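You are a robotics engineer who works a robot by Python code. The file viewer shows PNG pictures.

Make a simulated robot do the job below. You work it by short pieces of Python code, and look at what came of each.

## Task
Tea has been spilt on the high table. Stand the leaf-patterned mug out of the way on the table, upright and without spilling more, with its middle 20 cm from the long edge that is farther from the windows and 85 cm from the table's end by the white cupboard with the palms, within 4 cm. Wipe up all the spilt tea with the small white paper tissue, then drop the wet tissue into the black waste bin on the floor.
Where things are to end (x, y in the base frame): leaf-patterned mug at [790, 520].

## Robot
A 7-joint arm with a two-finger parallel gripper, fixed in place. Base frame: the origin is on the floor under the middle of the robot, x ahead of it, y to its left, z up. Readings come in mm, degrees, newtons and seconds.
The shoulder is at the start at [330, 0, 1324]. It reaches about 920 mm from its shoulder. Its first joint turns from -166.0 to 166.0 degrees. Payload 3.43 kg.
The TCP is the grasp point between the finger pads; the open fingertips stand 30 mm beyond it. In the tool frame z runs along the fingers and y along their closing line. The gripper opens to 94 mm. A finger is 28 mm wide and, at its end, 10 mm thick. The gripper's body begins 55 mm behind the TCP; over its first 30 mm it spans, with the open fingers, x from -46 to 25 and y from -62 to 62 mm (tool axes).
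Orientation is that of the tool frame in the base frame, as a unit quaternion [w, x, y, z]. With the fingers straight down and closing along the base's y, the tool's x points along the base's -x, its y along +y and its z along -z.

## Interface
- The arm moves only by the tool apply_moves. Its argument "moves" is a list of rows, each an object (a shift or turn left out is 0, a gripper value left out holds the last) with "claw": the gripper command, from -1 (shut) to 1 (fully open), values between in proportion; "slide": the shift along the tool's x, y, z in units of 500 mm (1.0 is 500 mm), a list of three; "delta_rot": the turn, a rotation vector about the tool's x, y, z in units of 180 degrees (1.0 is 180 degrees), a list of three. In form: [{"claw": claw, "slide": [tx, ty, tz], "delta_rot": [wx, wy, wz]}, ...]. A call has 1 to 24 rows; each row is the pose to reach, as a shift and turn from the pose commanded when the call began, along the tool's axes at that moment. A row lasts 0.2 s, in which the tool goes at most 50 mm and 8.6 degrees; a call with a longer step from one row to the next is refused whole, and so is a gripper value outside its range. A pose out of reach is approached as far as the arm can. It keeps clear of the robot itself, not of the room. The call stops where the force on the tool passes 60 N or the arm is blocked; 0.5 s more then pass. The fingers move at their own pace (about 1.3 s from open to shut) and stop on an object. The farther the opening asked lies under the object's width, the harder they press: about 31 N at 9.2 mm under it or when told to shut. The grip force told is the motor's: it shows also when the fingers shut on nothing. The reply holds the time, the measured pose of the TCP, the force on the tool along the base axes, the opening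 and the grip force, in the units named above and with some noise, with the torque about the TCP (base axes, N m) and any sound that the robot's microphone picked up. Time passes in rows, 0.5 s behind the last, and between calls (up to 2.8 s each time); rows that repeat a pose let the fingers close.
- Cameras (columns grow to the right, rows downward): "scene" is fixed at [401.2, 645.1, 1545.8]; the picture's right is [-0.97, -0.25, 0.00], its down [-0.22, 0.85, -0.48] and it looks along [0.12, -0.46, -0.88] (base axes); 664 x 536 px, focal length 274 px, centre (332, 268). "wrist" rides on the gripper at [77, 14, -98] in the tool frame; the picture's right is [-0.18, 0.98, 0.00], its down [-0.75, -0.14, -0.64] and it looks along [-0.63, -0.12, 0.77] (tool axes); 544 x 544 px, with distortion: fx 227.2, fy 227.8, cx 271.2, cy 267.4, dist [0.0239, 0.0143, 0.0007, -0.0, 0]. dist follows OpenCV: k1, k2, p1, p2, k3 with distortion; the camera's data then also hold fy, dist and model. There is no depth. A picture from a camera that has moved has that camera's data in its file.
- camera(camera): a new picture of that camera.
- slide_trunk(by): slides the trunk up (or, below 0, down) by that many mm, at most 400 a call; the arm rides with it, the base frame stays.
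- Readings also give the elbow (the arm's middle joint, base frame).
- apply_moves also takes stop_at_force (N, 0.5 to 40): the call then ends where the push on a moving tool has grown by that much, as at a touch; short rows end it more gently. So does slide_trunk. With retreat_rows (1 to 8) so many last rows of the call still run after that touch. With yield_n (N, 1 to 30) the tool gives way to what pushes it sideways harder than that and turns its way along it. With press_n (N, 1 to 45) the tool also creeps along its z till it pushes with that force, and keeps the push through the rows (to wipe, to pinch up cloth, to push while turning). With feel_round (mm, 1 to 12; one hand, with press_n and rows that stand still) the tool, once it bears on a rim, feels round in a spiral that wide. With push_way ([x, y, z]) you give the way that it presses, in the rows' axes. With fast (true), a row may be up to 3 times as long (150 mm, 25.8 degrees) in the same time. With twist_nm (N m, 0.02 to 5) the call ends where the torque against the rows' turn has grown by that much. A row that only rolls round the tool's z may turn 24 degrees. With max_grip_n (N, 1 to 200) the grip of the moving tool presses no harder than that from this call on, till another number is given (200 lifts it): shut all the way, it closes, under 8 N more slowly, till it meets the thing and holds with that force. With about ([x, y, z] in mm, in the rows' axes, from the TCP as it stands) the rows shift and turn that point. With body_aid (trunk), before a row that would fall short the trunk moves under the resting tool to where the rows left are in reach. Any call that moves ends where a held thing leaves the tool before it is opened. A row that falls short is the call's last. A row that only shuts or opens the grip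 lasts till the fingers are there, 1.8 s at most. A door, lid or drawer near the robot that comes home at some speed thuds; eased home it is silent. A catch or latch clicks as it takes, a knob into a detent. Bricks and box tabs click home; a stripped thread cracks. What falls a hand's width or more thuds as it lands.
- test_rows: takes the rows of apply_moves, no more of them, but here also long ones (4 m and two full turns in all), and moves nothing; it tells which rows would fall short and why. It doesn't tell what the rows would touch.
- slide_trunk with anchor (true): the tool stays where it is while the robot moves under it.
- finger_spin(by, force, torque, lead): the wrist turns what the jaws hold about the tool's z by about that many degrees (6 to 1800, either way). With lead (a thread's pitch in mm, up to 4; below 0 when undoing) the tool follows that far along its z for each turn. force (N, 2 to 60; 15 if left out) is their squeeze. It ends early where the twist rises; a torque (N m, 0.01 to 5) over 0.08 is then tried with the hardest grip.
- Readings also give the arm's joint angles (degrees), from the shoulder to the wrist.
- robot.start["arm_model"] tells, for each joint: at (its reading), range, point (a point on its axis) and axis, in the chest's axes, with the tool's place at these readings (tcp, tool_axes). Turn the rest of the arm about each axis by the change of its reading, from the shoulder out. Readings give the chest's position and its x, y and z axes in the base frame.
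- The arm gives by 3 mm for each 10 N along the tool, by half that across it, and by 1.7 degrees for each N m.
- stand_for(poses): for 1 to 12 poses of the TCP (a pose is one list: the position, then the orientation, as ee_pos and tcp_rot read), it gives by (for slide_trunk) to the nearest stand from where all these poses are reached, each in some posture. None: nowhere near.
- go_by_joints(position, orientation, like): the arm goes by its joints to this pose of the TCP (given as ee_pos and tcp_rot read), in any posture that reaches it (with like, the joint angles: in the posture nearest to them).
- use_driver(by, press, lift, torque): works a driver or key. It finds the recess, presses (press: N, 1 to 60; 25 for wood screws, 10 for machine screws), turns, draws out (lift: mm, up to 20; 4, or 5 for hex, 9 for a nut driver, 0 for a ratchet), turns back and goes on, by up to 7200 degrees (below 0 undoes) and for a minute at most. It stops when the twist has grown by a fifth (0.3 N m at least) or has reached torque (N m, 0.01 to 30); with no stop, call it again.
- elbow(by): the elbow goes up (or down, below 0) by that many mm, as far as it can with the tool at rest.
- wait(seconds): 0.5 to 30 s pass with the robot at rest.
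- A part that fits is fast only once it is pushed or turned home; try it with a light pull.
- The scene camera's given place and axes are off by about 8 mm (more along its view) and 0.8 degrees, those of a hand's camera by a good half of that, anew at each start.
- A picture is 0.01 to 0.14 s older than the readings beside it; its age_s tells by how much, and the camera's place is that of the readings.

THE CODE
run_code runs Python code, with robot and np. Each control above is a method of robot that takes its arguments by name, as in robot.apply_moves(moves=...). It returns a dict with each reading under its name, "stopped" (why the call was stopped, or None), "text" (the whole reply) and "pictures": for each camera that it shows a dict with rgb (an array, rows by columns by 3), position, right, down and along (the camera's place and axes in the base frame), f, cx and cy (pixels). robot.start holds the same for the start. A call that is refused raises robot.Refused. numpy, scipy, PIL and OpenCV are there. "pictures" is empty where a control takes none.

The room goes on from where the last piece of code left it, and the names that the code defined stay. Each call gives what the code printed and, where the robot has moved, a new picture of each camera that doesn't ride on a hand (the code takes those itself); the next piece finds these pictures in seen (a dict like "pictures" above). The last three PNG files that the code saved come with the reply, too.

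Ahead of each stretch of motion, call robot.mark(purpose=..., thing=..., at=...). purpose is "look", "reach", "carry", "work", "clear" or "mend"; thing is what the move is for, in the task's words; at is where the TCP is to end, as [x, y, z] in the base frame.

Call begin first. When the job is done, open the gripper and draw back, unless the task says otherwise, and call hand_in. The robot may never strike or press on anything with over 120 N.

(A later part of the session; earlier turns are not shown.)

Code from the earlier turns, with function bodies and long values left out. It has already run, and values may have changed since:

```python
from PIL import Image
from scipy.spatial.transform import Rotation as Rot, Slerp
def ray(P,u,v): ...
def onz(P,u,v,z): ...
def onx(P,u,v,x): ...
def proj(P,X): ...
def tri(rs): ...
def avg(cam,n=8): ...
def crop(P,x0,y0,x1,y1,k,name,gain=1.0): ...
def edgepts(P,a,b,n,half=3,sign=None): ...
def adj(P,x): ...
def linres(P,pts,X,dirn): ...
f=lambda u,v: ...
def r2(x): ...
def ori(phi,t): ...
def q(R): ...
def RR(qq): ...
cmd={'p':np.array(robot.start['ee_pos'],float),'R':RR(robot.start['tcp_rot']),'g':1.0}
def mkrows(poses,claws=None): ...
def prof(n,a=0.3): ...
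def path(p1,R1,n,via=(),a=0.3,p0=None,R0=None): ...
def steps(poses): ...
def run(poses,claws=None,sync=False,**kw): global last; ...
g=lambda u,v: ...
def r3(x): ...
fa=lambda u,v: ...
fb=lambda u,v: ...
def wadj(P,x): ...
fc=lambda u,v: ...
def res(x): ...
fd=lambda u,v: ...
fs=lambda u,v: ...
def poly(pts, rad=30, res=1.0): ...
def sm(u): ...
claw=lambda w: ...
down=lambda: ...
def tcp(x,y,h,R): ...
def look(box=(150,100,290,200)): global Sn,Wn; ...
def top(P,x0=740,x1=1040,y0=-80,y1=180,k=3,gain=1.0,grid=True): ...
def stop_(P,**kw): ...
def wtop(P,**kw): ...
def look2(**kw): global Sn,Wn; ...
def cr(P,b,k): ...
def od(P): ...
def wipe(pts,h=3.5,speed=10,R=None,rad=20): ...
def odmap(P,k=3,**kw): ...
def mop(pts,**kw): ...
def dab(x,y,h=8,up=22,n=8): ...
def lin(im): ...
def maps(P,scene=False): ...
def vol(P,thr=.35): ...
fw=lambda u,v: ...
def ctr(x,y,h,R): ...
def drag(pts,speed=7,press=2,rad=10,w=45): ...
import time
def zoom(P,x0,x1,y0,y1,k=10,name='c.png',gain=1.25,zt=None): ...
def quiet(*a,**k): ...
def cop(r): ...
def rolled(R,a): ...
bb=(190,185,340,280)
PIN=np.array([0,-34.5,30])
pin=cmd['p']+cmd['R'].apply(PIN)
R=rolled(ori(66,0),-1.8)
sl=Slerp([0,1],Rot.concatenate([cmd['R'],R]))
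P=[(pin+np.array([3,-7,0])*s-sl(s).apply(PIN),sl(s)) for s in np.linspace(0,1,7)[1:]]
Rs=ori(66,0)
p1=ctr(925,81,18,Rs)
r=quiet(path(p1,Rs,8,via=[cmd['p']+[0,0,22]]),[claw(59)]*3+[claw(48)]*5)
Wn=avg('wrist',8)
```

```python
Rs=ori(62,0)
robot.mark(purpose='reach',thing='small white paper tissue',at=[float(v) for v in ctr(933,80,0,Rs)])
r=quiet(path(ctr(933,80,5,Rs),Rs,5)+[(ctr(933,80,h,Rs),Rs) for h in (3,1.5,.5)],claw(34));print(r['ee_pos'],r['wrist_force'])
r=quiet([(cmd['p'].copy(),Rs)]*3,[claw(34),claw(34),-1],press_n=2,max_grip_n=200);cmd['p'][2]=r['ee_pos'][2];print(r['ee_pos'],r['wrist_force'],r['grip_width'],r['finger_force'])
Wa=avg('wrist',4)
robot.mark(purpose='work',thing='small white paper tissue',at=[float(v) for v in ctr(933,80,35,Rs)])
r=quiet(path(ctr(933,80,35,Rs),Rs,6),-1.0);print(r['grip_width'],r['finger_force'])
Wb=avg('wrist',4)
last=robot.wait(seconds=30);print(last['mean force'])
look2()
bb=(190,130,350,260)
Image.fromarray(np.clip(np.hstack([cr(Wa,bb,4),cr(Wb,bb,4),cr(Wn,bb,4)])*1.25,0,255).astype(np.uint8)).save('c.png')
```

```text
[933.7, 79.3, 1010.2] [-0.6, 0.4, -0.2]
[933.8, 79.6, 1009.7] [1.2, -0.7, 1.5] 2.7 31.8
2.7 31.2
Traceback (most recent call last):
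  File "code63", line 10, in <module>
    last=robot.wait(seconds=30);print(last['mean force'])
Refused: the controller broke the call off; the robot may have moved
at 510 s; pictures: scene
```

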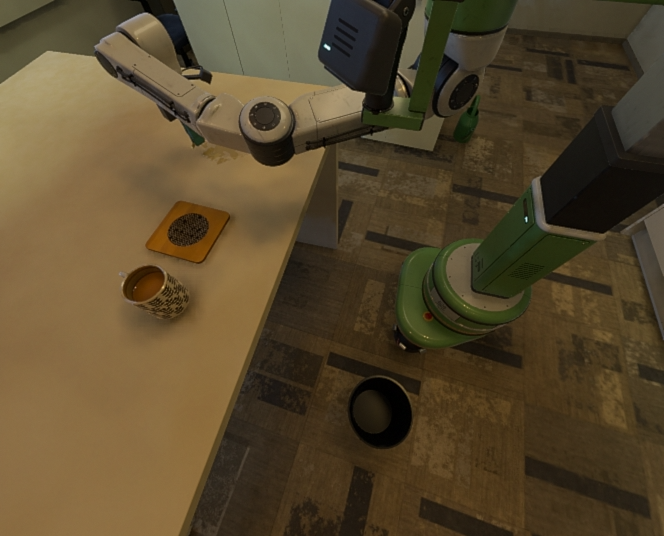

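```python
t0=time.time()
last=robot.wait(seconds=0.5);print(last['text'],time.time()-t0)
look2()
bb=(190,130,350,260)
Image.fromarray(np.clip(np.hstack([cr(Wa,bb,4),cr(Wb,bb,4),cr(Wn,bb,4)])*1.25,0,255).astype(np.uint8)).save('c.png')
```

```text
clock: 510.5
ee_pos: [932.9, 78.3, 1044.5]
tcp_rot: [-0.002, -0.516, 0.857, 0.001]
wrist_force: [-0.2, 1.0, -0.1]
mean force: [0.03, 0.11, -0.5]
torque: [-0.02, 0.01, 0.01]
grip_width: 2.7
finger_force: 31.1
joint angles: [-39.6, 84.2, 71.1, 60.8, -75.6, -103.6, -80.7]
elbow: [638.0, 208.2, 1182.1]
trunk travel left (down, up): [-404.0, 206.0]
chest position: [330.2, -1.0, 1208.1]
chest axes: [[1.0, 0.0, -0.0002], [0.0, 1.0, -0.0001], [0.0002, 0.0001, 1.0]] 12.614278793334961
at 510 s; pictures: scene, a.png, b.png, c.png
```

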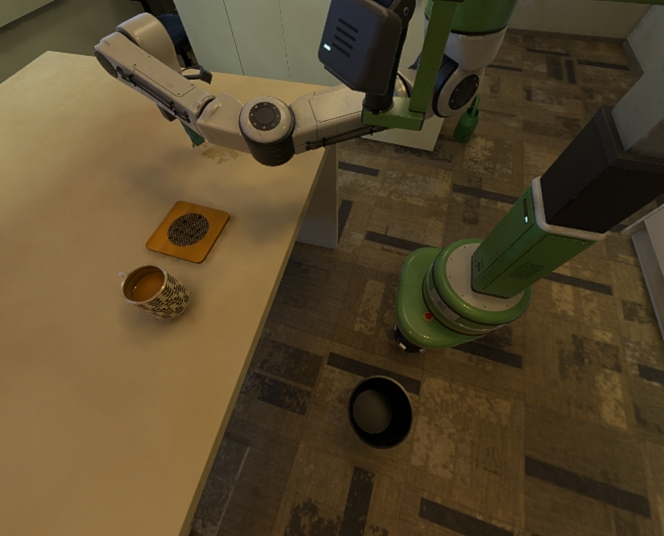

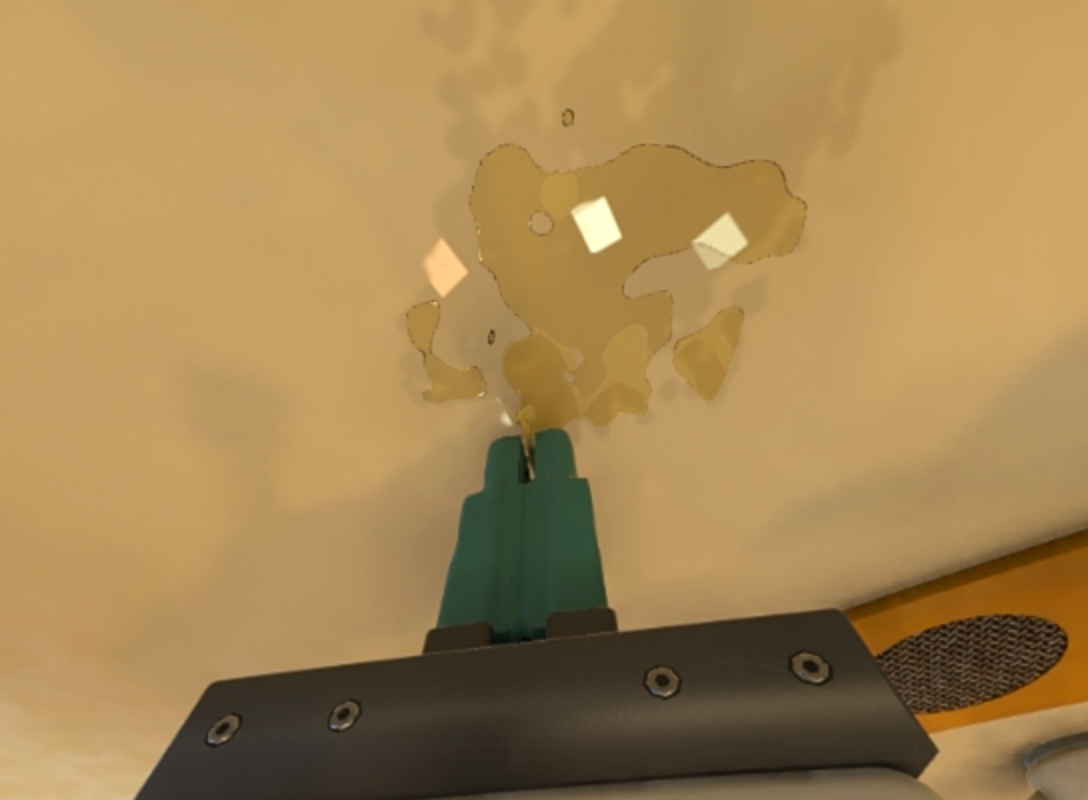

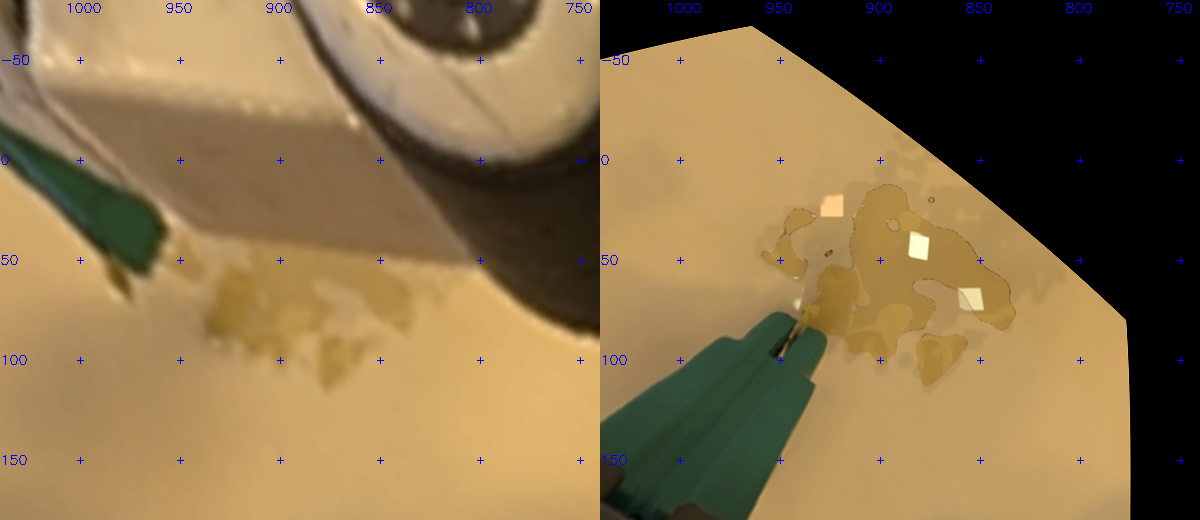

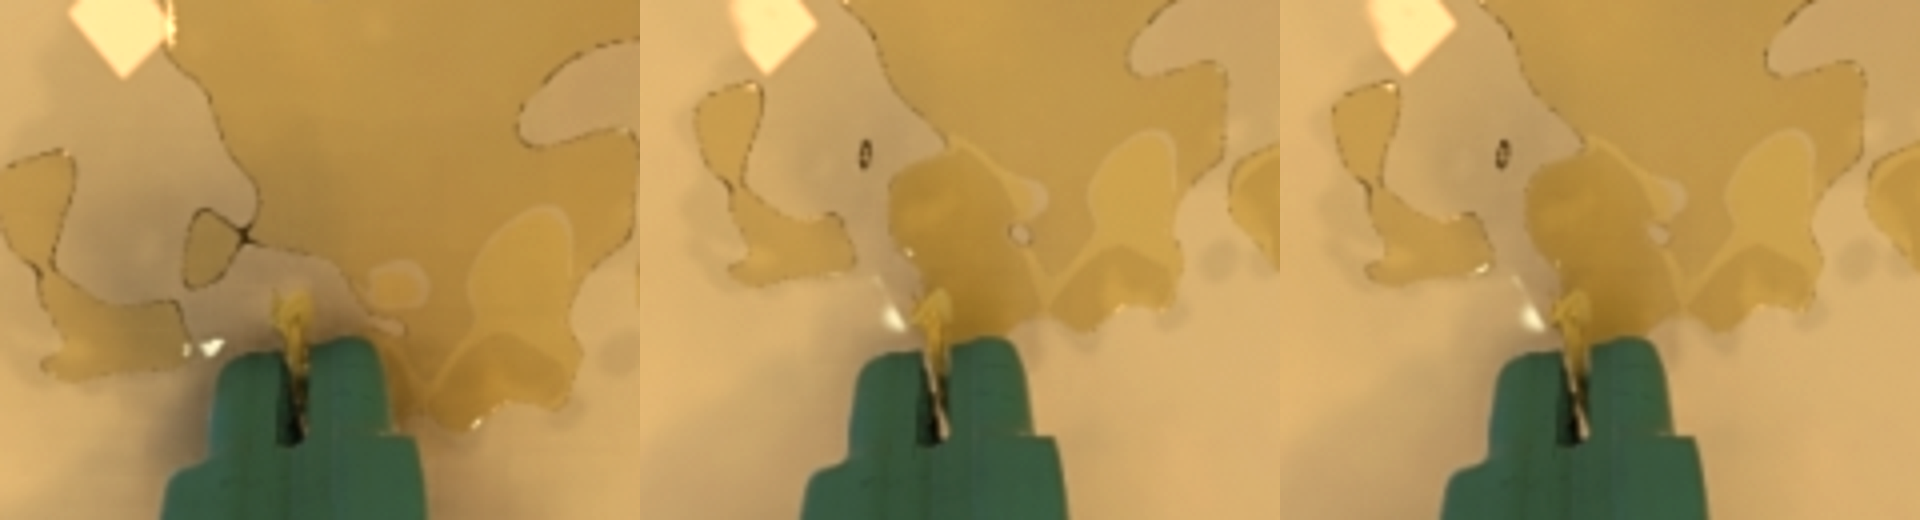

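```python
W510=Wn;print(vol(W510))
robot.mark(purpose='work',thing='spilt tea',at=[float(v) for v in ctr(923,73,1,Rs)])
t0=time.time()
r=quiet(path(ctr(923,73,1,Rs),Rs,7,via=[ctr(923,73,25,Rs)]),-1.0);print(r['ee_pos'],r['wrist_force'])
r=quiet([(ctr(923,73,h,Rs),Rs) for h in (1,1,1.5,3,7,13,18,20)],[claw(20),claw(30)]+[claw(36)]*6)
Wa=avg('wrist',6);print(time.time()-t0)
last=robot.wait(seconds=10);print(time.time()-t0)
last=robot.wait(seconds=15);print(time.time()-t0)
look2()
bb=(190,150,350,280)
Image.fromarray(np.clip(np.hstack([cr(Wa,bb,5),cr(Wn,bb,5)])*1.25,0,255).astype(np.uint8)).save('c.png')
```

```text
(5064, 399.0, 2948.0)
[924.6, 71.5, 1011.7] [0.3, 0.1, 0.2]
81.28731560707092
98.15030574798584
120.43635487556458
at 540 s; pictures: scene, a.png, b.png, c.png
```

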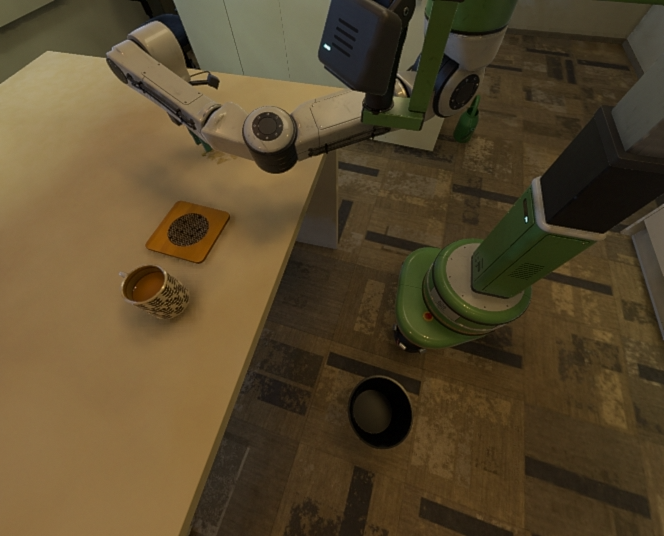

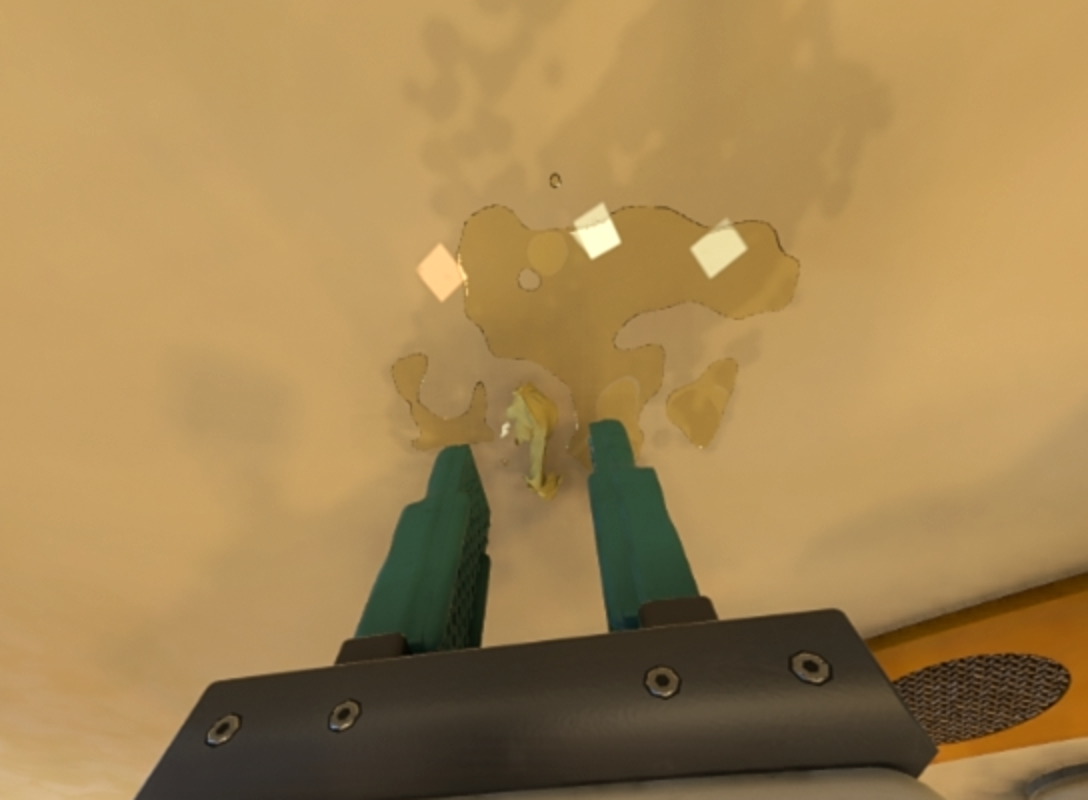

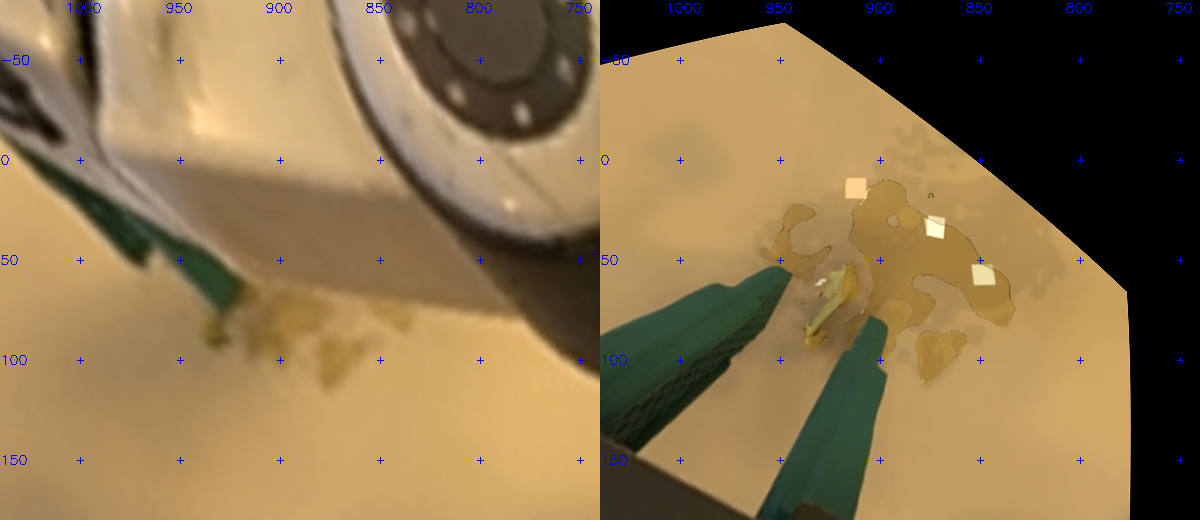

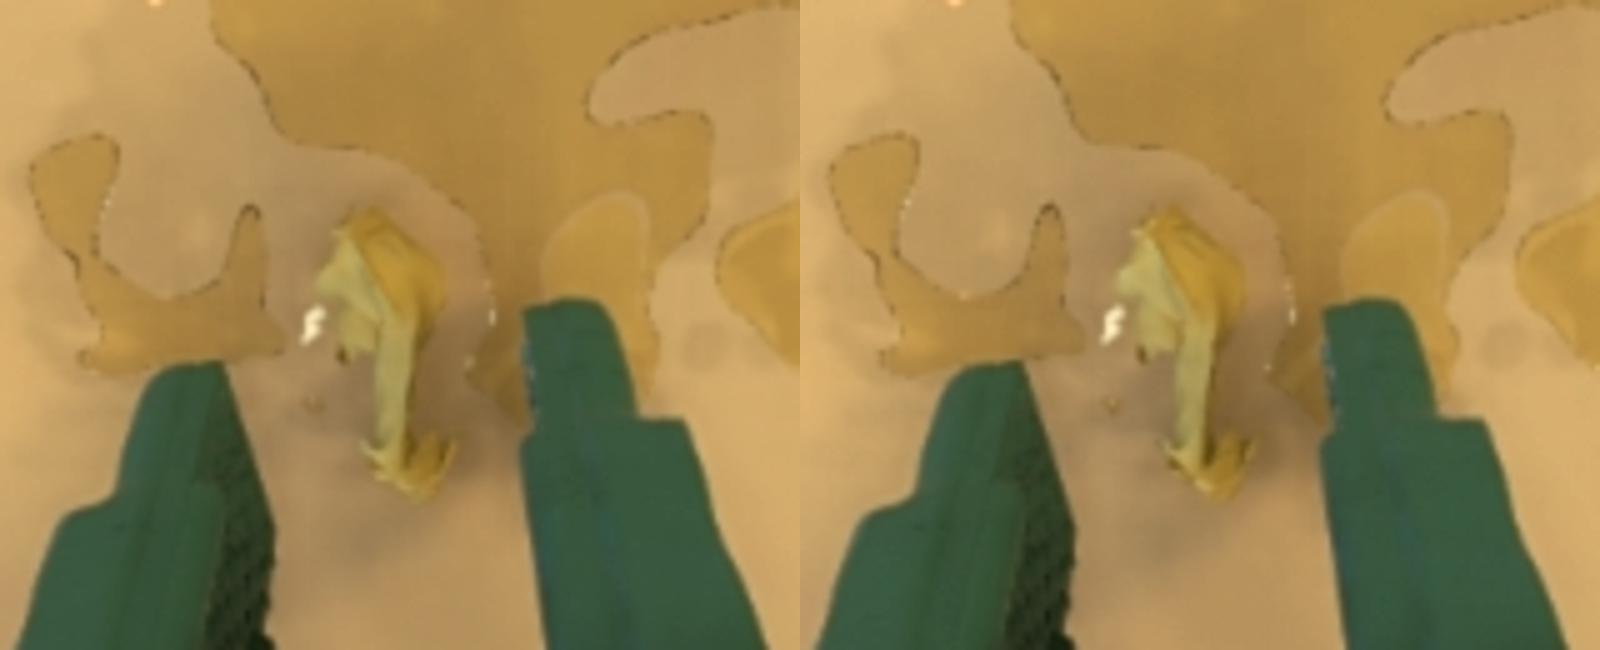

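```python
robot.mark(purpose='work',thing='spilt tea',at=[float(v) for v in ctr(923,73,2,Rs)])
r=quiet(path(ctr(922,73,2,Rs),Rs,5),claw(26))
r=quiet([(cmd['p'].copy(),Rs)],claw(2.6));print(r['grip_width'],r['finger_force'])
r=quiet(path(ctr(925,80,35,Rs),Rs,7,via=[ctr(922,73,25,Rs)]),claw(2.6));print(r['grip_width'],r['finger_force'])
look2();print(vol(Wn))
bb=(190,60,420,240)
Image.fromarray(np.clip(np.hstack([cr(W510,bb,4),cr(Wn,bb,4)])*1.25,0,255).astype(np.uint8)).save('c.png')
```

```text
3.3 1.7
3.2 0.4
(4821, 376.0, 2723.0)
at 546 s; pictures: scene, a.png, b.png, c.png
```

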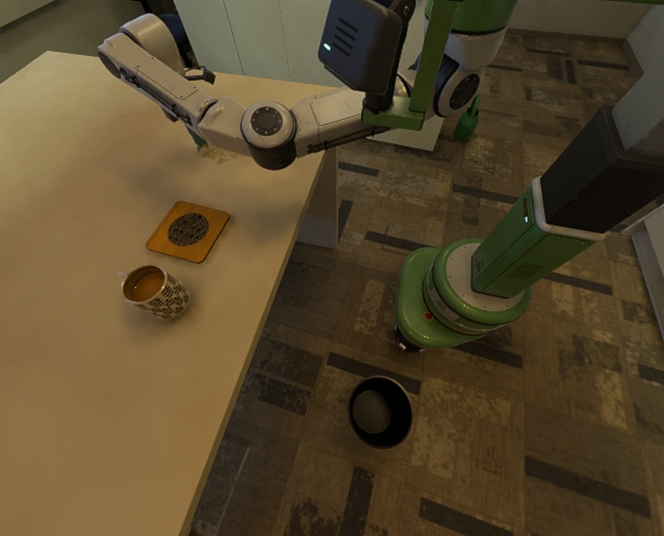

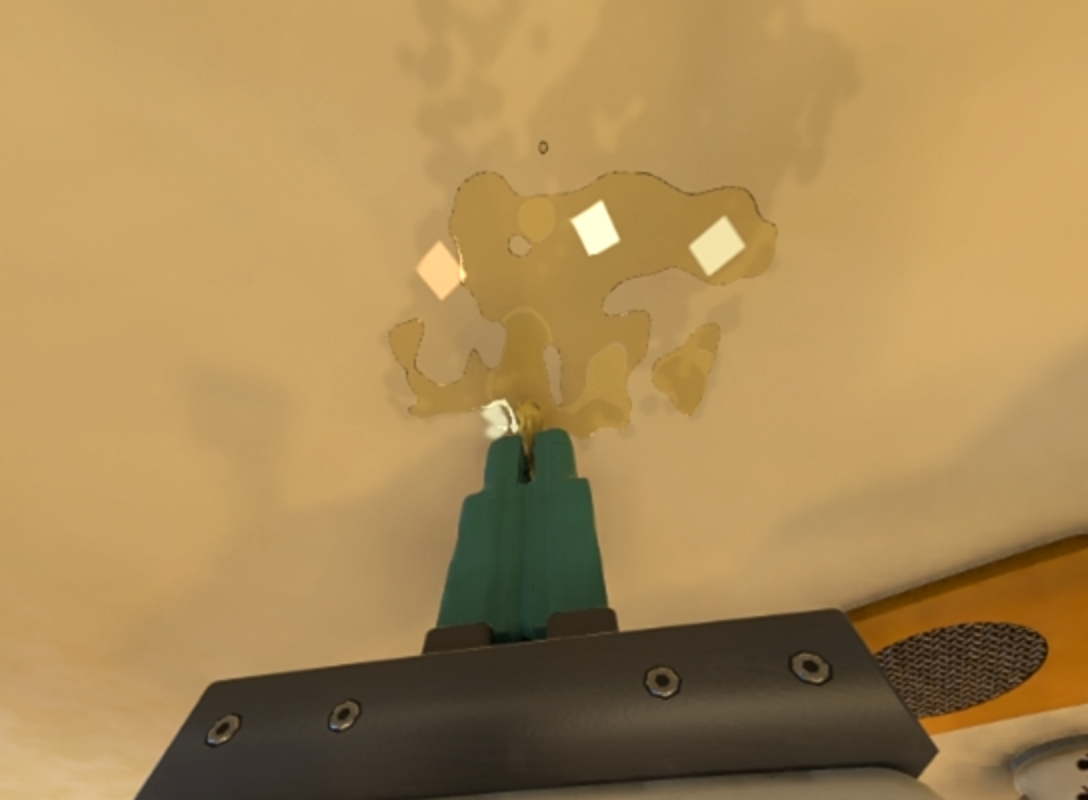

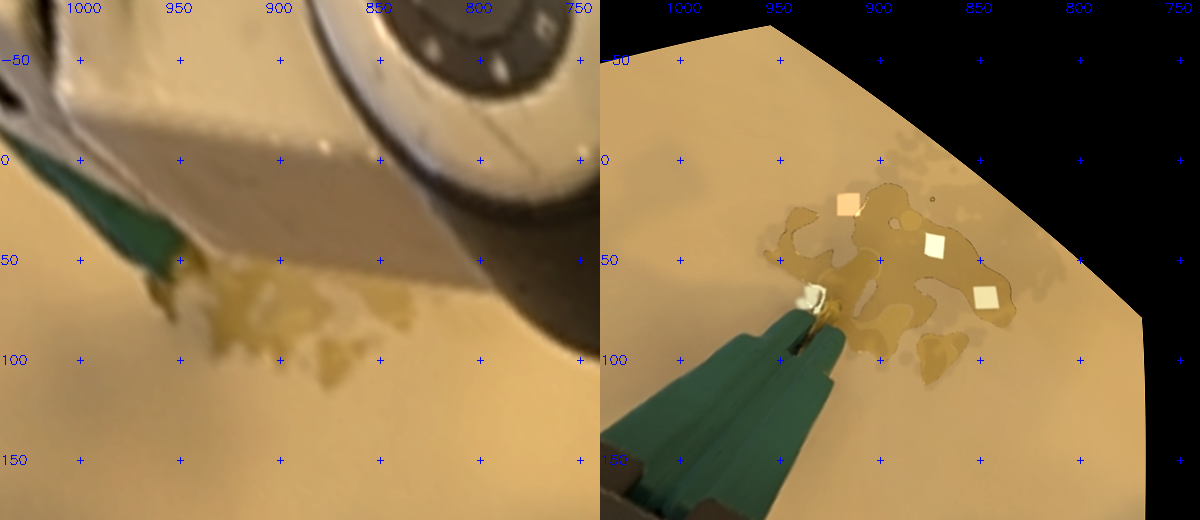

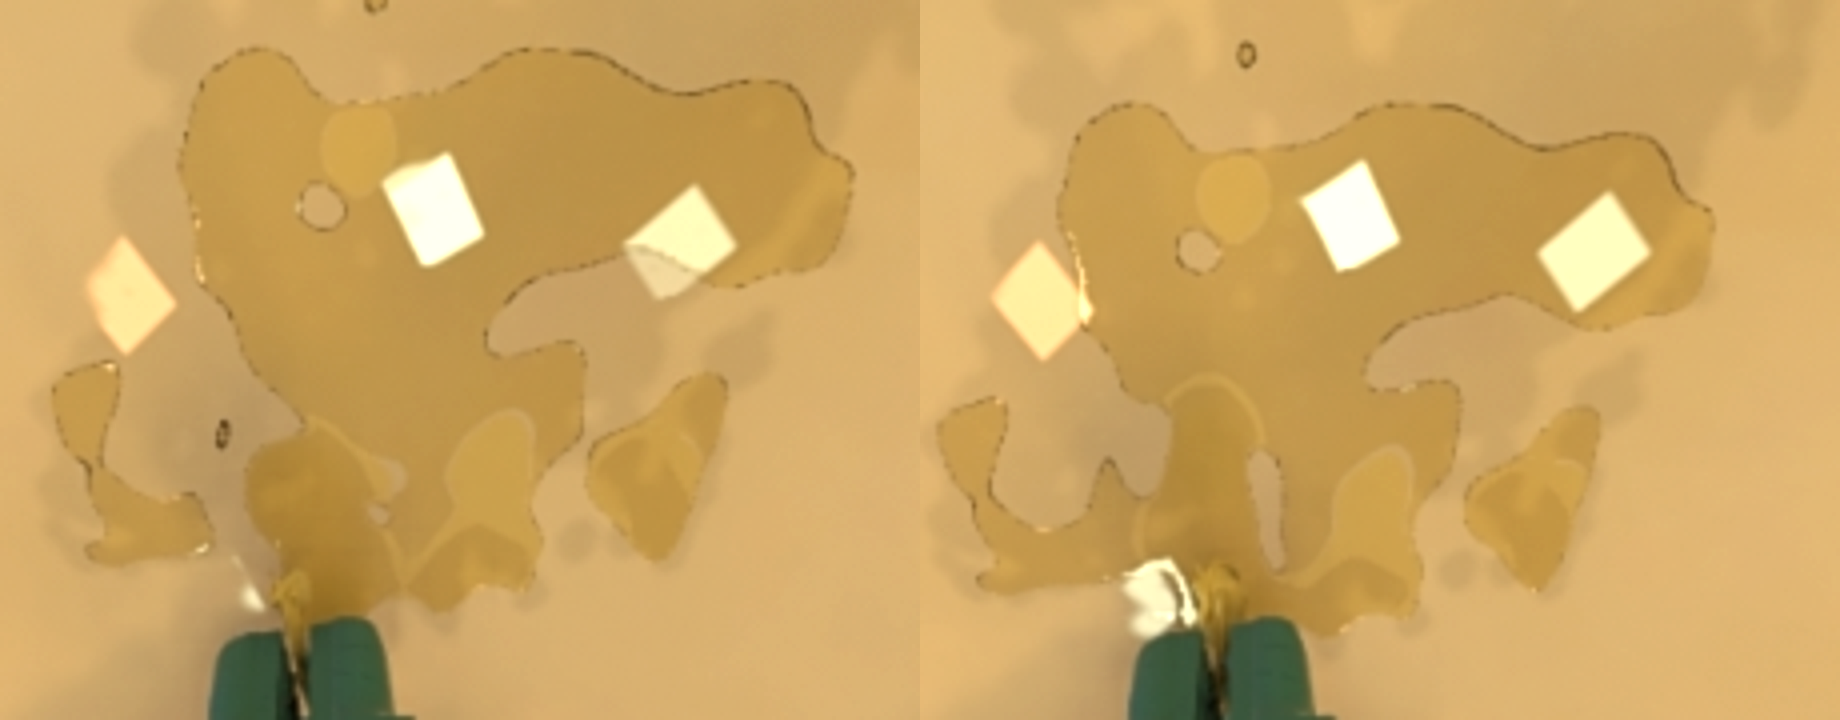

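```python
W546=Wn
Rs=ori(54,0);c=np.array([872,48.])
robot.mark(purpose='work',thing='spilt tea',at=[float(v) for v in ctr(*c,0,Rs)])
t0=time.time()
r=quiet(path(ctr(*c,3,Rs),Rs,9,via=[ctr(*c,30,Rs)]),claw(2.6));print(r['ee_pos'],r['wrist_force'],r['grip_width'])
r=quiet([(ctr(*c,3,Rs),Rs)],1.0)
r=quiet([(ctr(*c,h,Rs),Rs) for h in (1,0,-.5)],1.0)
def level(c,Rs,roll=0.,press=7,w=94.2):
    for it in range(4):
        R=rolled(Rs,roll);p=ctr(*c,0,R);p[2]=cmd['p'][2]
        r=quiet([(p,R)]*3,claw(w),press_n=press);cmd['p'][2]=r['ee_pos'][2]
        y,F=cop(r);print('level',round(roll,2),round(y,1),F,r['ee_pos'])
        if abs(y)<w*.25: break
        roll-=np.clip(y/(w*1.5),-.4,.4)
    return roll
roll=level(c,Rs)
Wa=avg('wrist',4)
ws=list(np.linspace(88,14,14))
r=quiet([(cmd['p'].copy(),cmd['R'])]*len(ws),[claw(w) for w in ws],press_n=7);cmd['p'][2]=r['ee_pos'][2];print(cop(r),r['grip_width'],r['ee_pos'])
Wb=avg('wrist',4)
r=quiet(path(ctr(c[0]+14,c[1]+19,22,Rs),Rs,6,via=[cmd['p']+[0,0,28]]),claw(14))
look2();print(vol(Wn),time.time()-t0)
bb=(150,150,400,300)
Image.fromarray(np.clip(np.hstack([cr(Wa,bb,3),cr(Wb,bb,3)])*1.25,0,255).astype(np.uint8)).save('c.png')
```

```text
[874.0, 45.9, 1012.7] [-0.9, -0.1, 0.9] 3.1
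level 0.0 -23.4 [ 1.02  2.23 -7.7 ] [872.3, 45.9, 1010.7]
(np.float64(-2.7842966213642084), array([-0.01, -3.3 , -7.6 ])) 14.6 [873.9, 46.3, 1011.2]
(1871, 155.0, 1060.0) 105.65405607223511
at 559 s; pictures: scene, a.png, b.png, c.png
```

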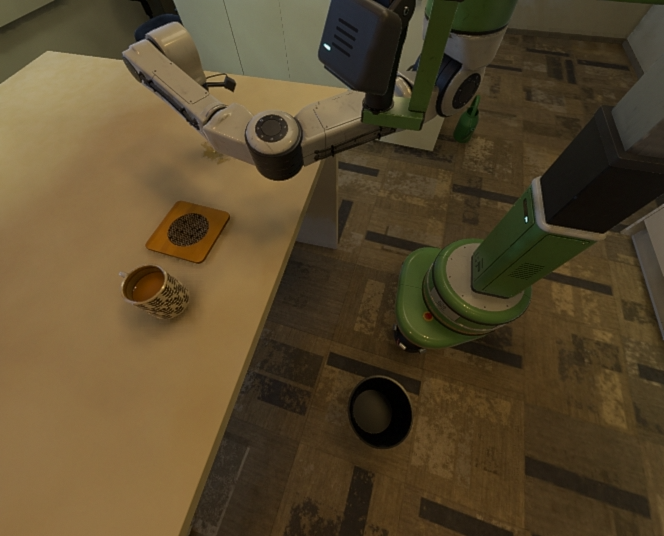

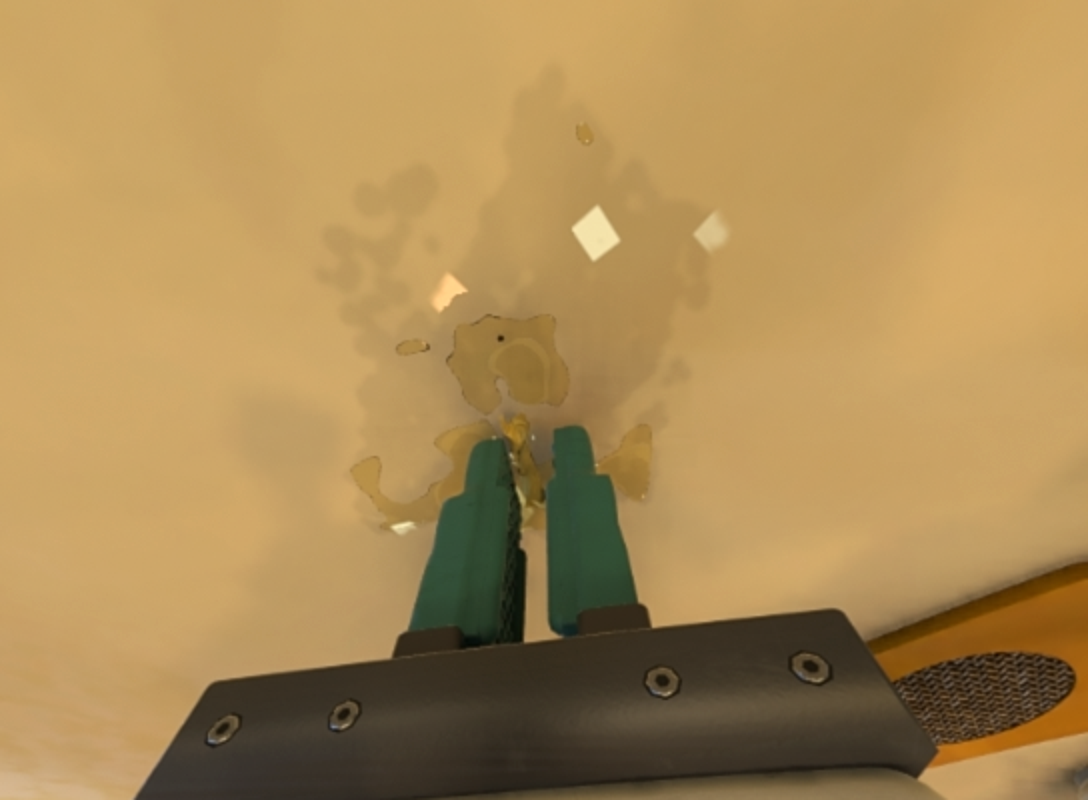

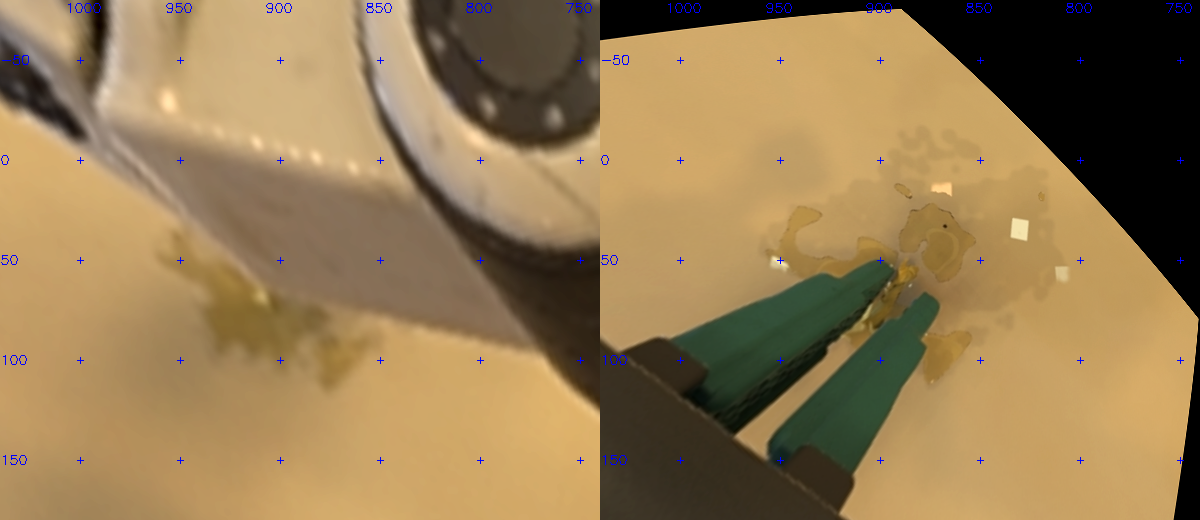

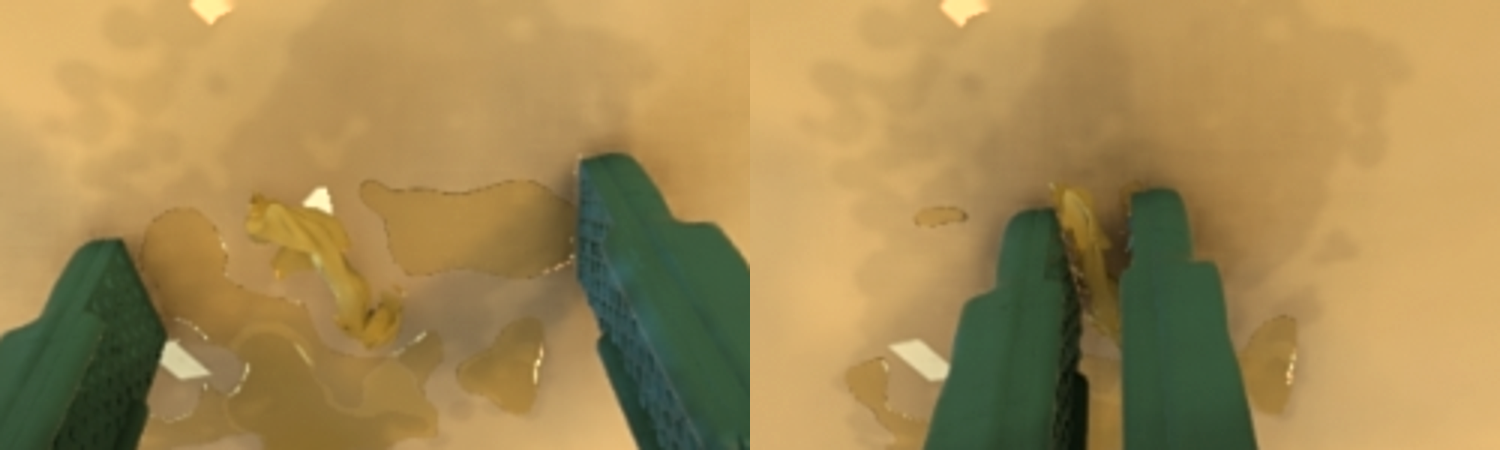

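```python
zoom(Wn,830,980,0,130,7,name='b.png')
c=np.array([912,80.]);Rs=ori(58,0)
robot.mark(purpose='work',thing='spilt tea',at=[float(v) for v in ctr(*c,0,Rs)])
r=quiet(path(ctr(909,78,9,Rs),Rs,8),1.0)
Wn=avg('wrist',6);crop(Wn,130,130,410,330,4,'a.png',1.2);zoom(Wn,830,980,0,130,7)
```

```text
at 561 s; pictures: scene, b.png, a.png, c.png
```

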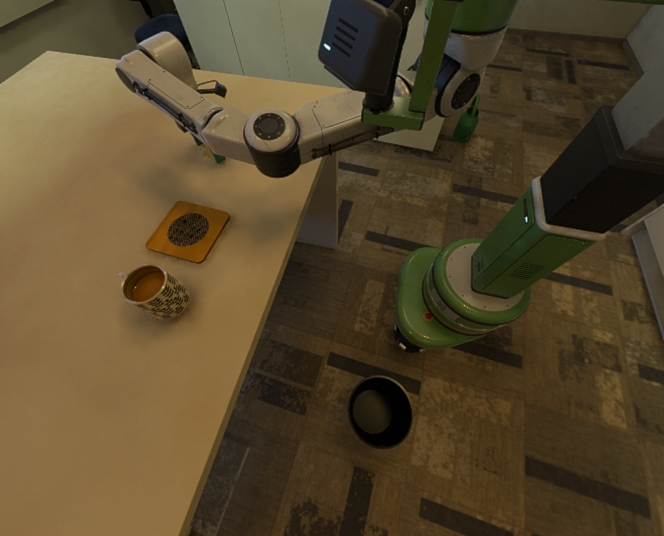

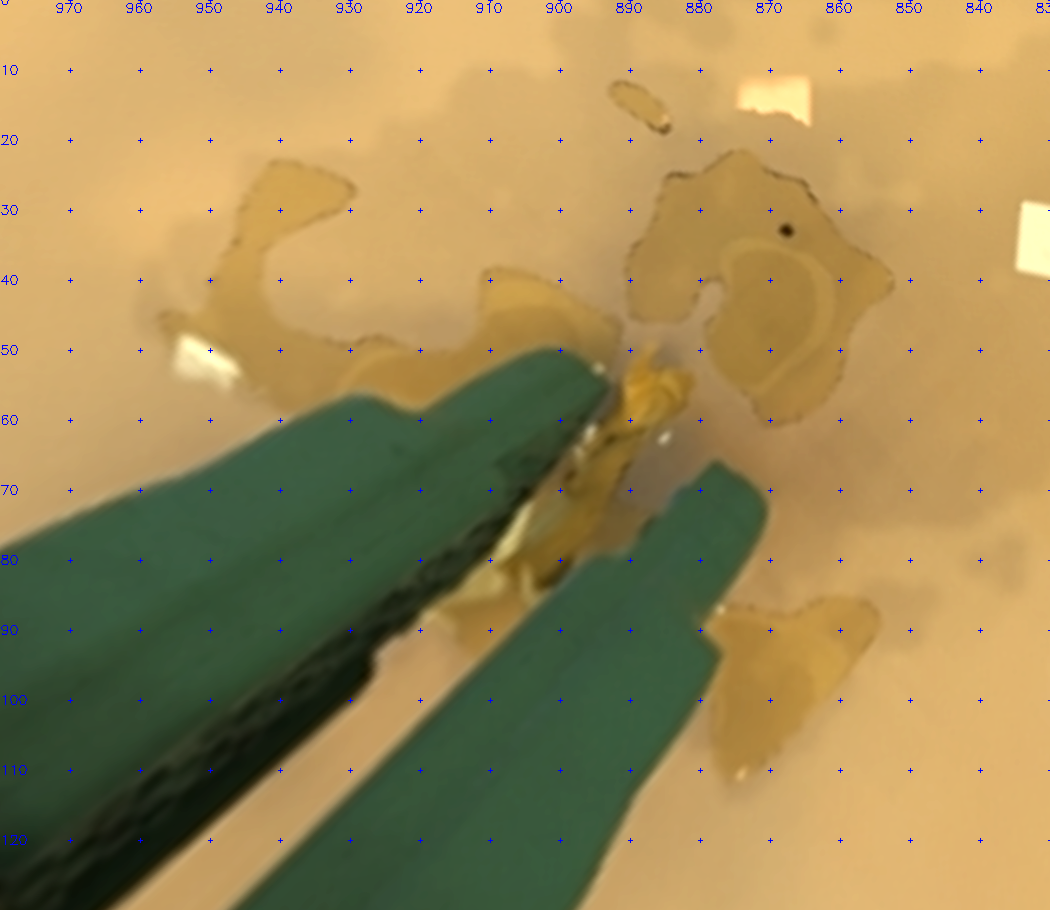

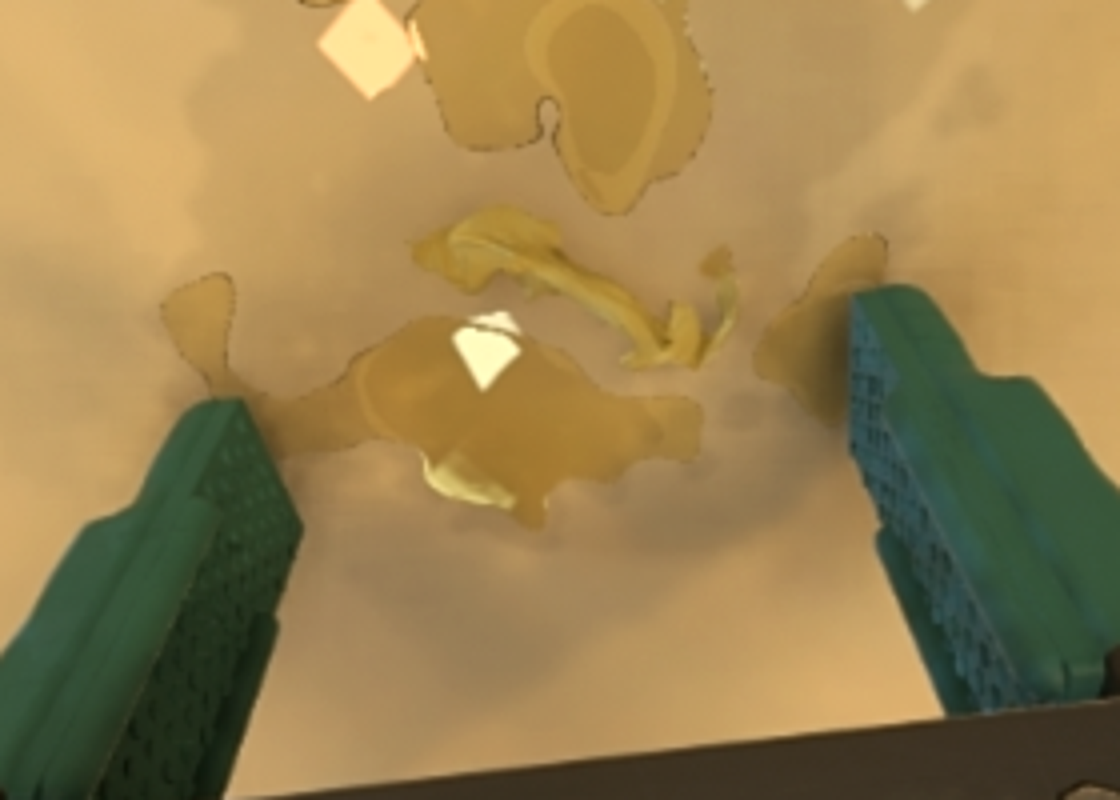

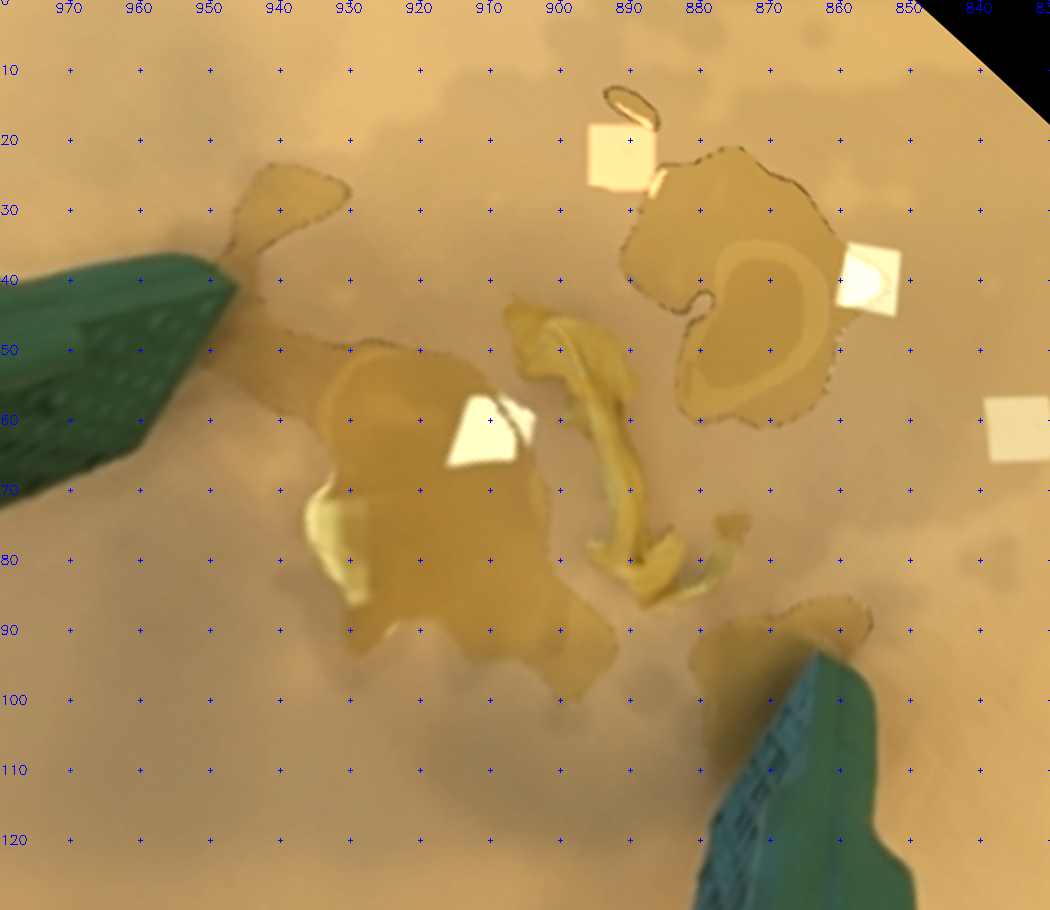

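```python
def uv(phi,u,v): a=np.radians(phi);return np.array([u*np.cos(a)-v*np.sin(a),u*np.sin(a)+v*np.cos(a)])
def gather(c0,c1,w0,w1,press=7,n=14):
    R=cmd['R'];z=cmd['p'][2];P=[]
    for s in np.linspace(0,1,n+1)[1:]:
        p=ctr(*(c0+(c1-c0)*s),0,R);p[2]=z;P.append((p,R))
    r=quiet(P,[claw(w) for w in np.linspace(w0,w1,n+1)[1:]],press_n=press);cmd['p'][2]=r['ee_pos'][2];print('gathered',cop(r),r['grip_width'],r['ee_pos'])
Rs=ori(50,0);R=rolled(Rs,-1.2);c0=uv(50,633,-709+47);c1=uv(50,633,-594-47)
robot.mark(purpose='work',thing='spilt tea',at=[float(v) for v in ctr(*uv(50,633,-648),0,Rs)])
r=quiet(path(ctr(*c0,5,R),R,5,via=[ctr(*c0,14,R)])+[(ctr(*c0,h,R),R) for h in (2,.5)],1.0)
r=quiet([(cmd['p'].copy(),R)]*2,1.0,press_n=5);cmd['p'][2]=r['ee_pos'][2];print(cop(r))
gather(c0,c1,94.2,94.2,press=5,n=7)
cmd_z=cmd['p'][2]
p=ctr(*c1,0,Rs);p[2]=cmd_z-1;r=quiet([(p,rolled(Rs,.1))],1.0)
roll=level(c1,Rs,.1)
gather(c1,uv(50,633,-648),94.2,22)
# lift and turn toward the cross lane
Rs=ori(-42,0);c=np.array([898,61.])
P=[(cmd['p']+[0,0,5],cmd['R']),(cmd['p']+[0,0,13],cmd['R'])]+path(ctr(*c,16,Rs),Rs,15,p0=cmd['p']+[0,0,19],a=.2)
print(steps(P),robot.test_rows(moves=mkrows(P))['text'])
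Wb=avg('wrist',4);crop(Wb,130,130,410,330,4,'a.png',1.2)
```

```text
(np.float64(-47.63105249951624), array([ 1.07,  2.24, -6.06]))
gathered (np.float64(-43.00906561269088), array([-0.27, -4.82, -4.64])) 94.1 [900.4, 69.4, 1011.1]
level 0.1 -16.5 [ 0.64  1.7  -8.2 ] [899.2, 70.1, 1010.5]
gathered (np.float64(-9.012986169817662), array([ 0.16,  1.31, -7.2 ])) 21.8 [904.7, 65.8, 1009.3]
(np.float64(8.0), np.float64(7.341497831024473)) every row is in reach
at 573 s; pictures: scene, a.png
```

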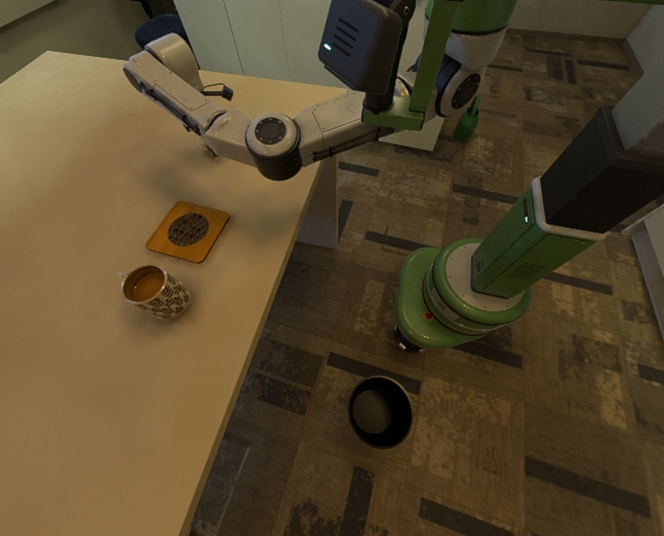

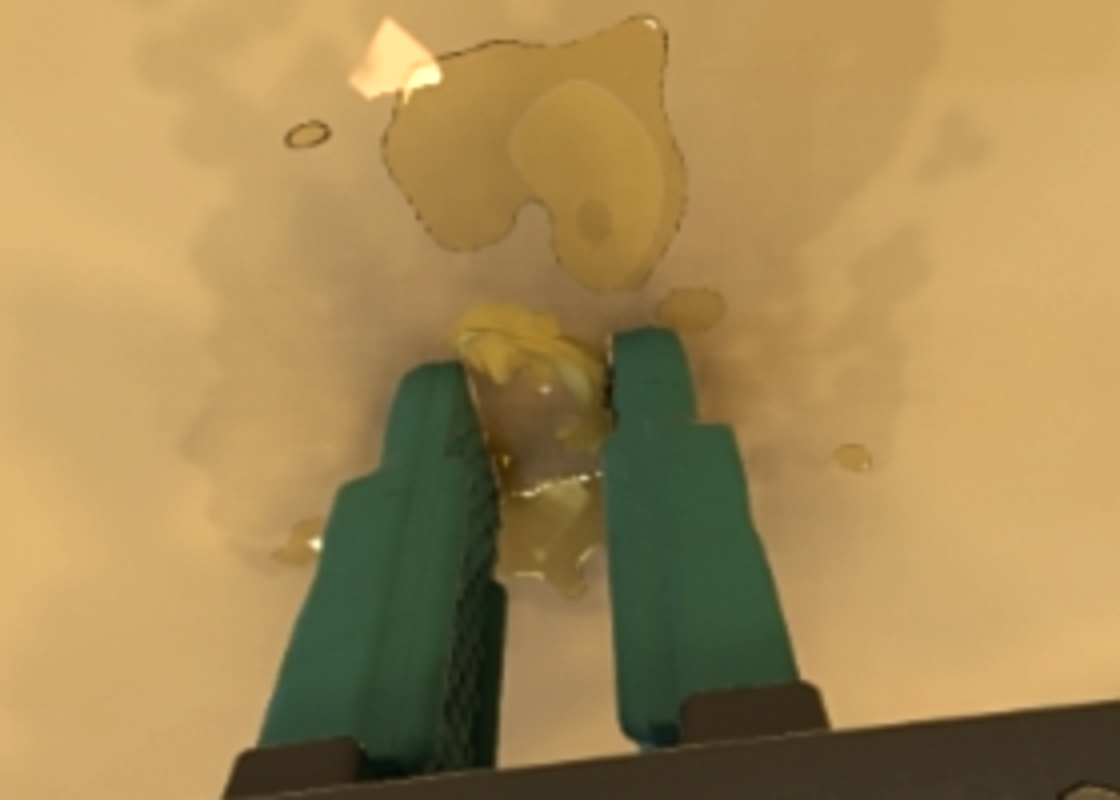

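```python
robot.mark(purpose='work',thing='spilt tea',at=[float(v) for v in ctr(*c,0,Rs)])
P=[(cmd['p']+[0,0,3],cmd['R']),(cmd['p']+[0,0,4],cmd['R'])]+P
r=quiet(P,1.0)
look2();zoom(Wn,830,980,0,130,7);print(vol(Wn))
```

```text
(2107, 200.0, 1345.0)
at 577 s; pictures: scene, a.png, b.png, c.png
```

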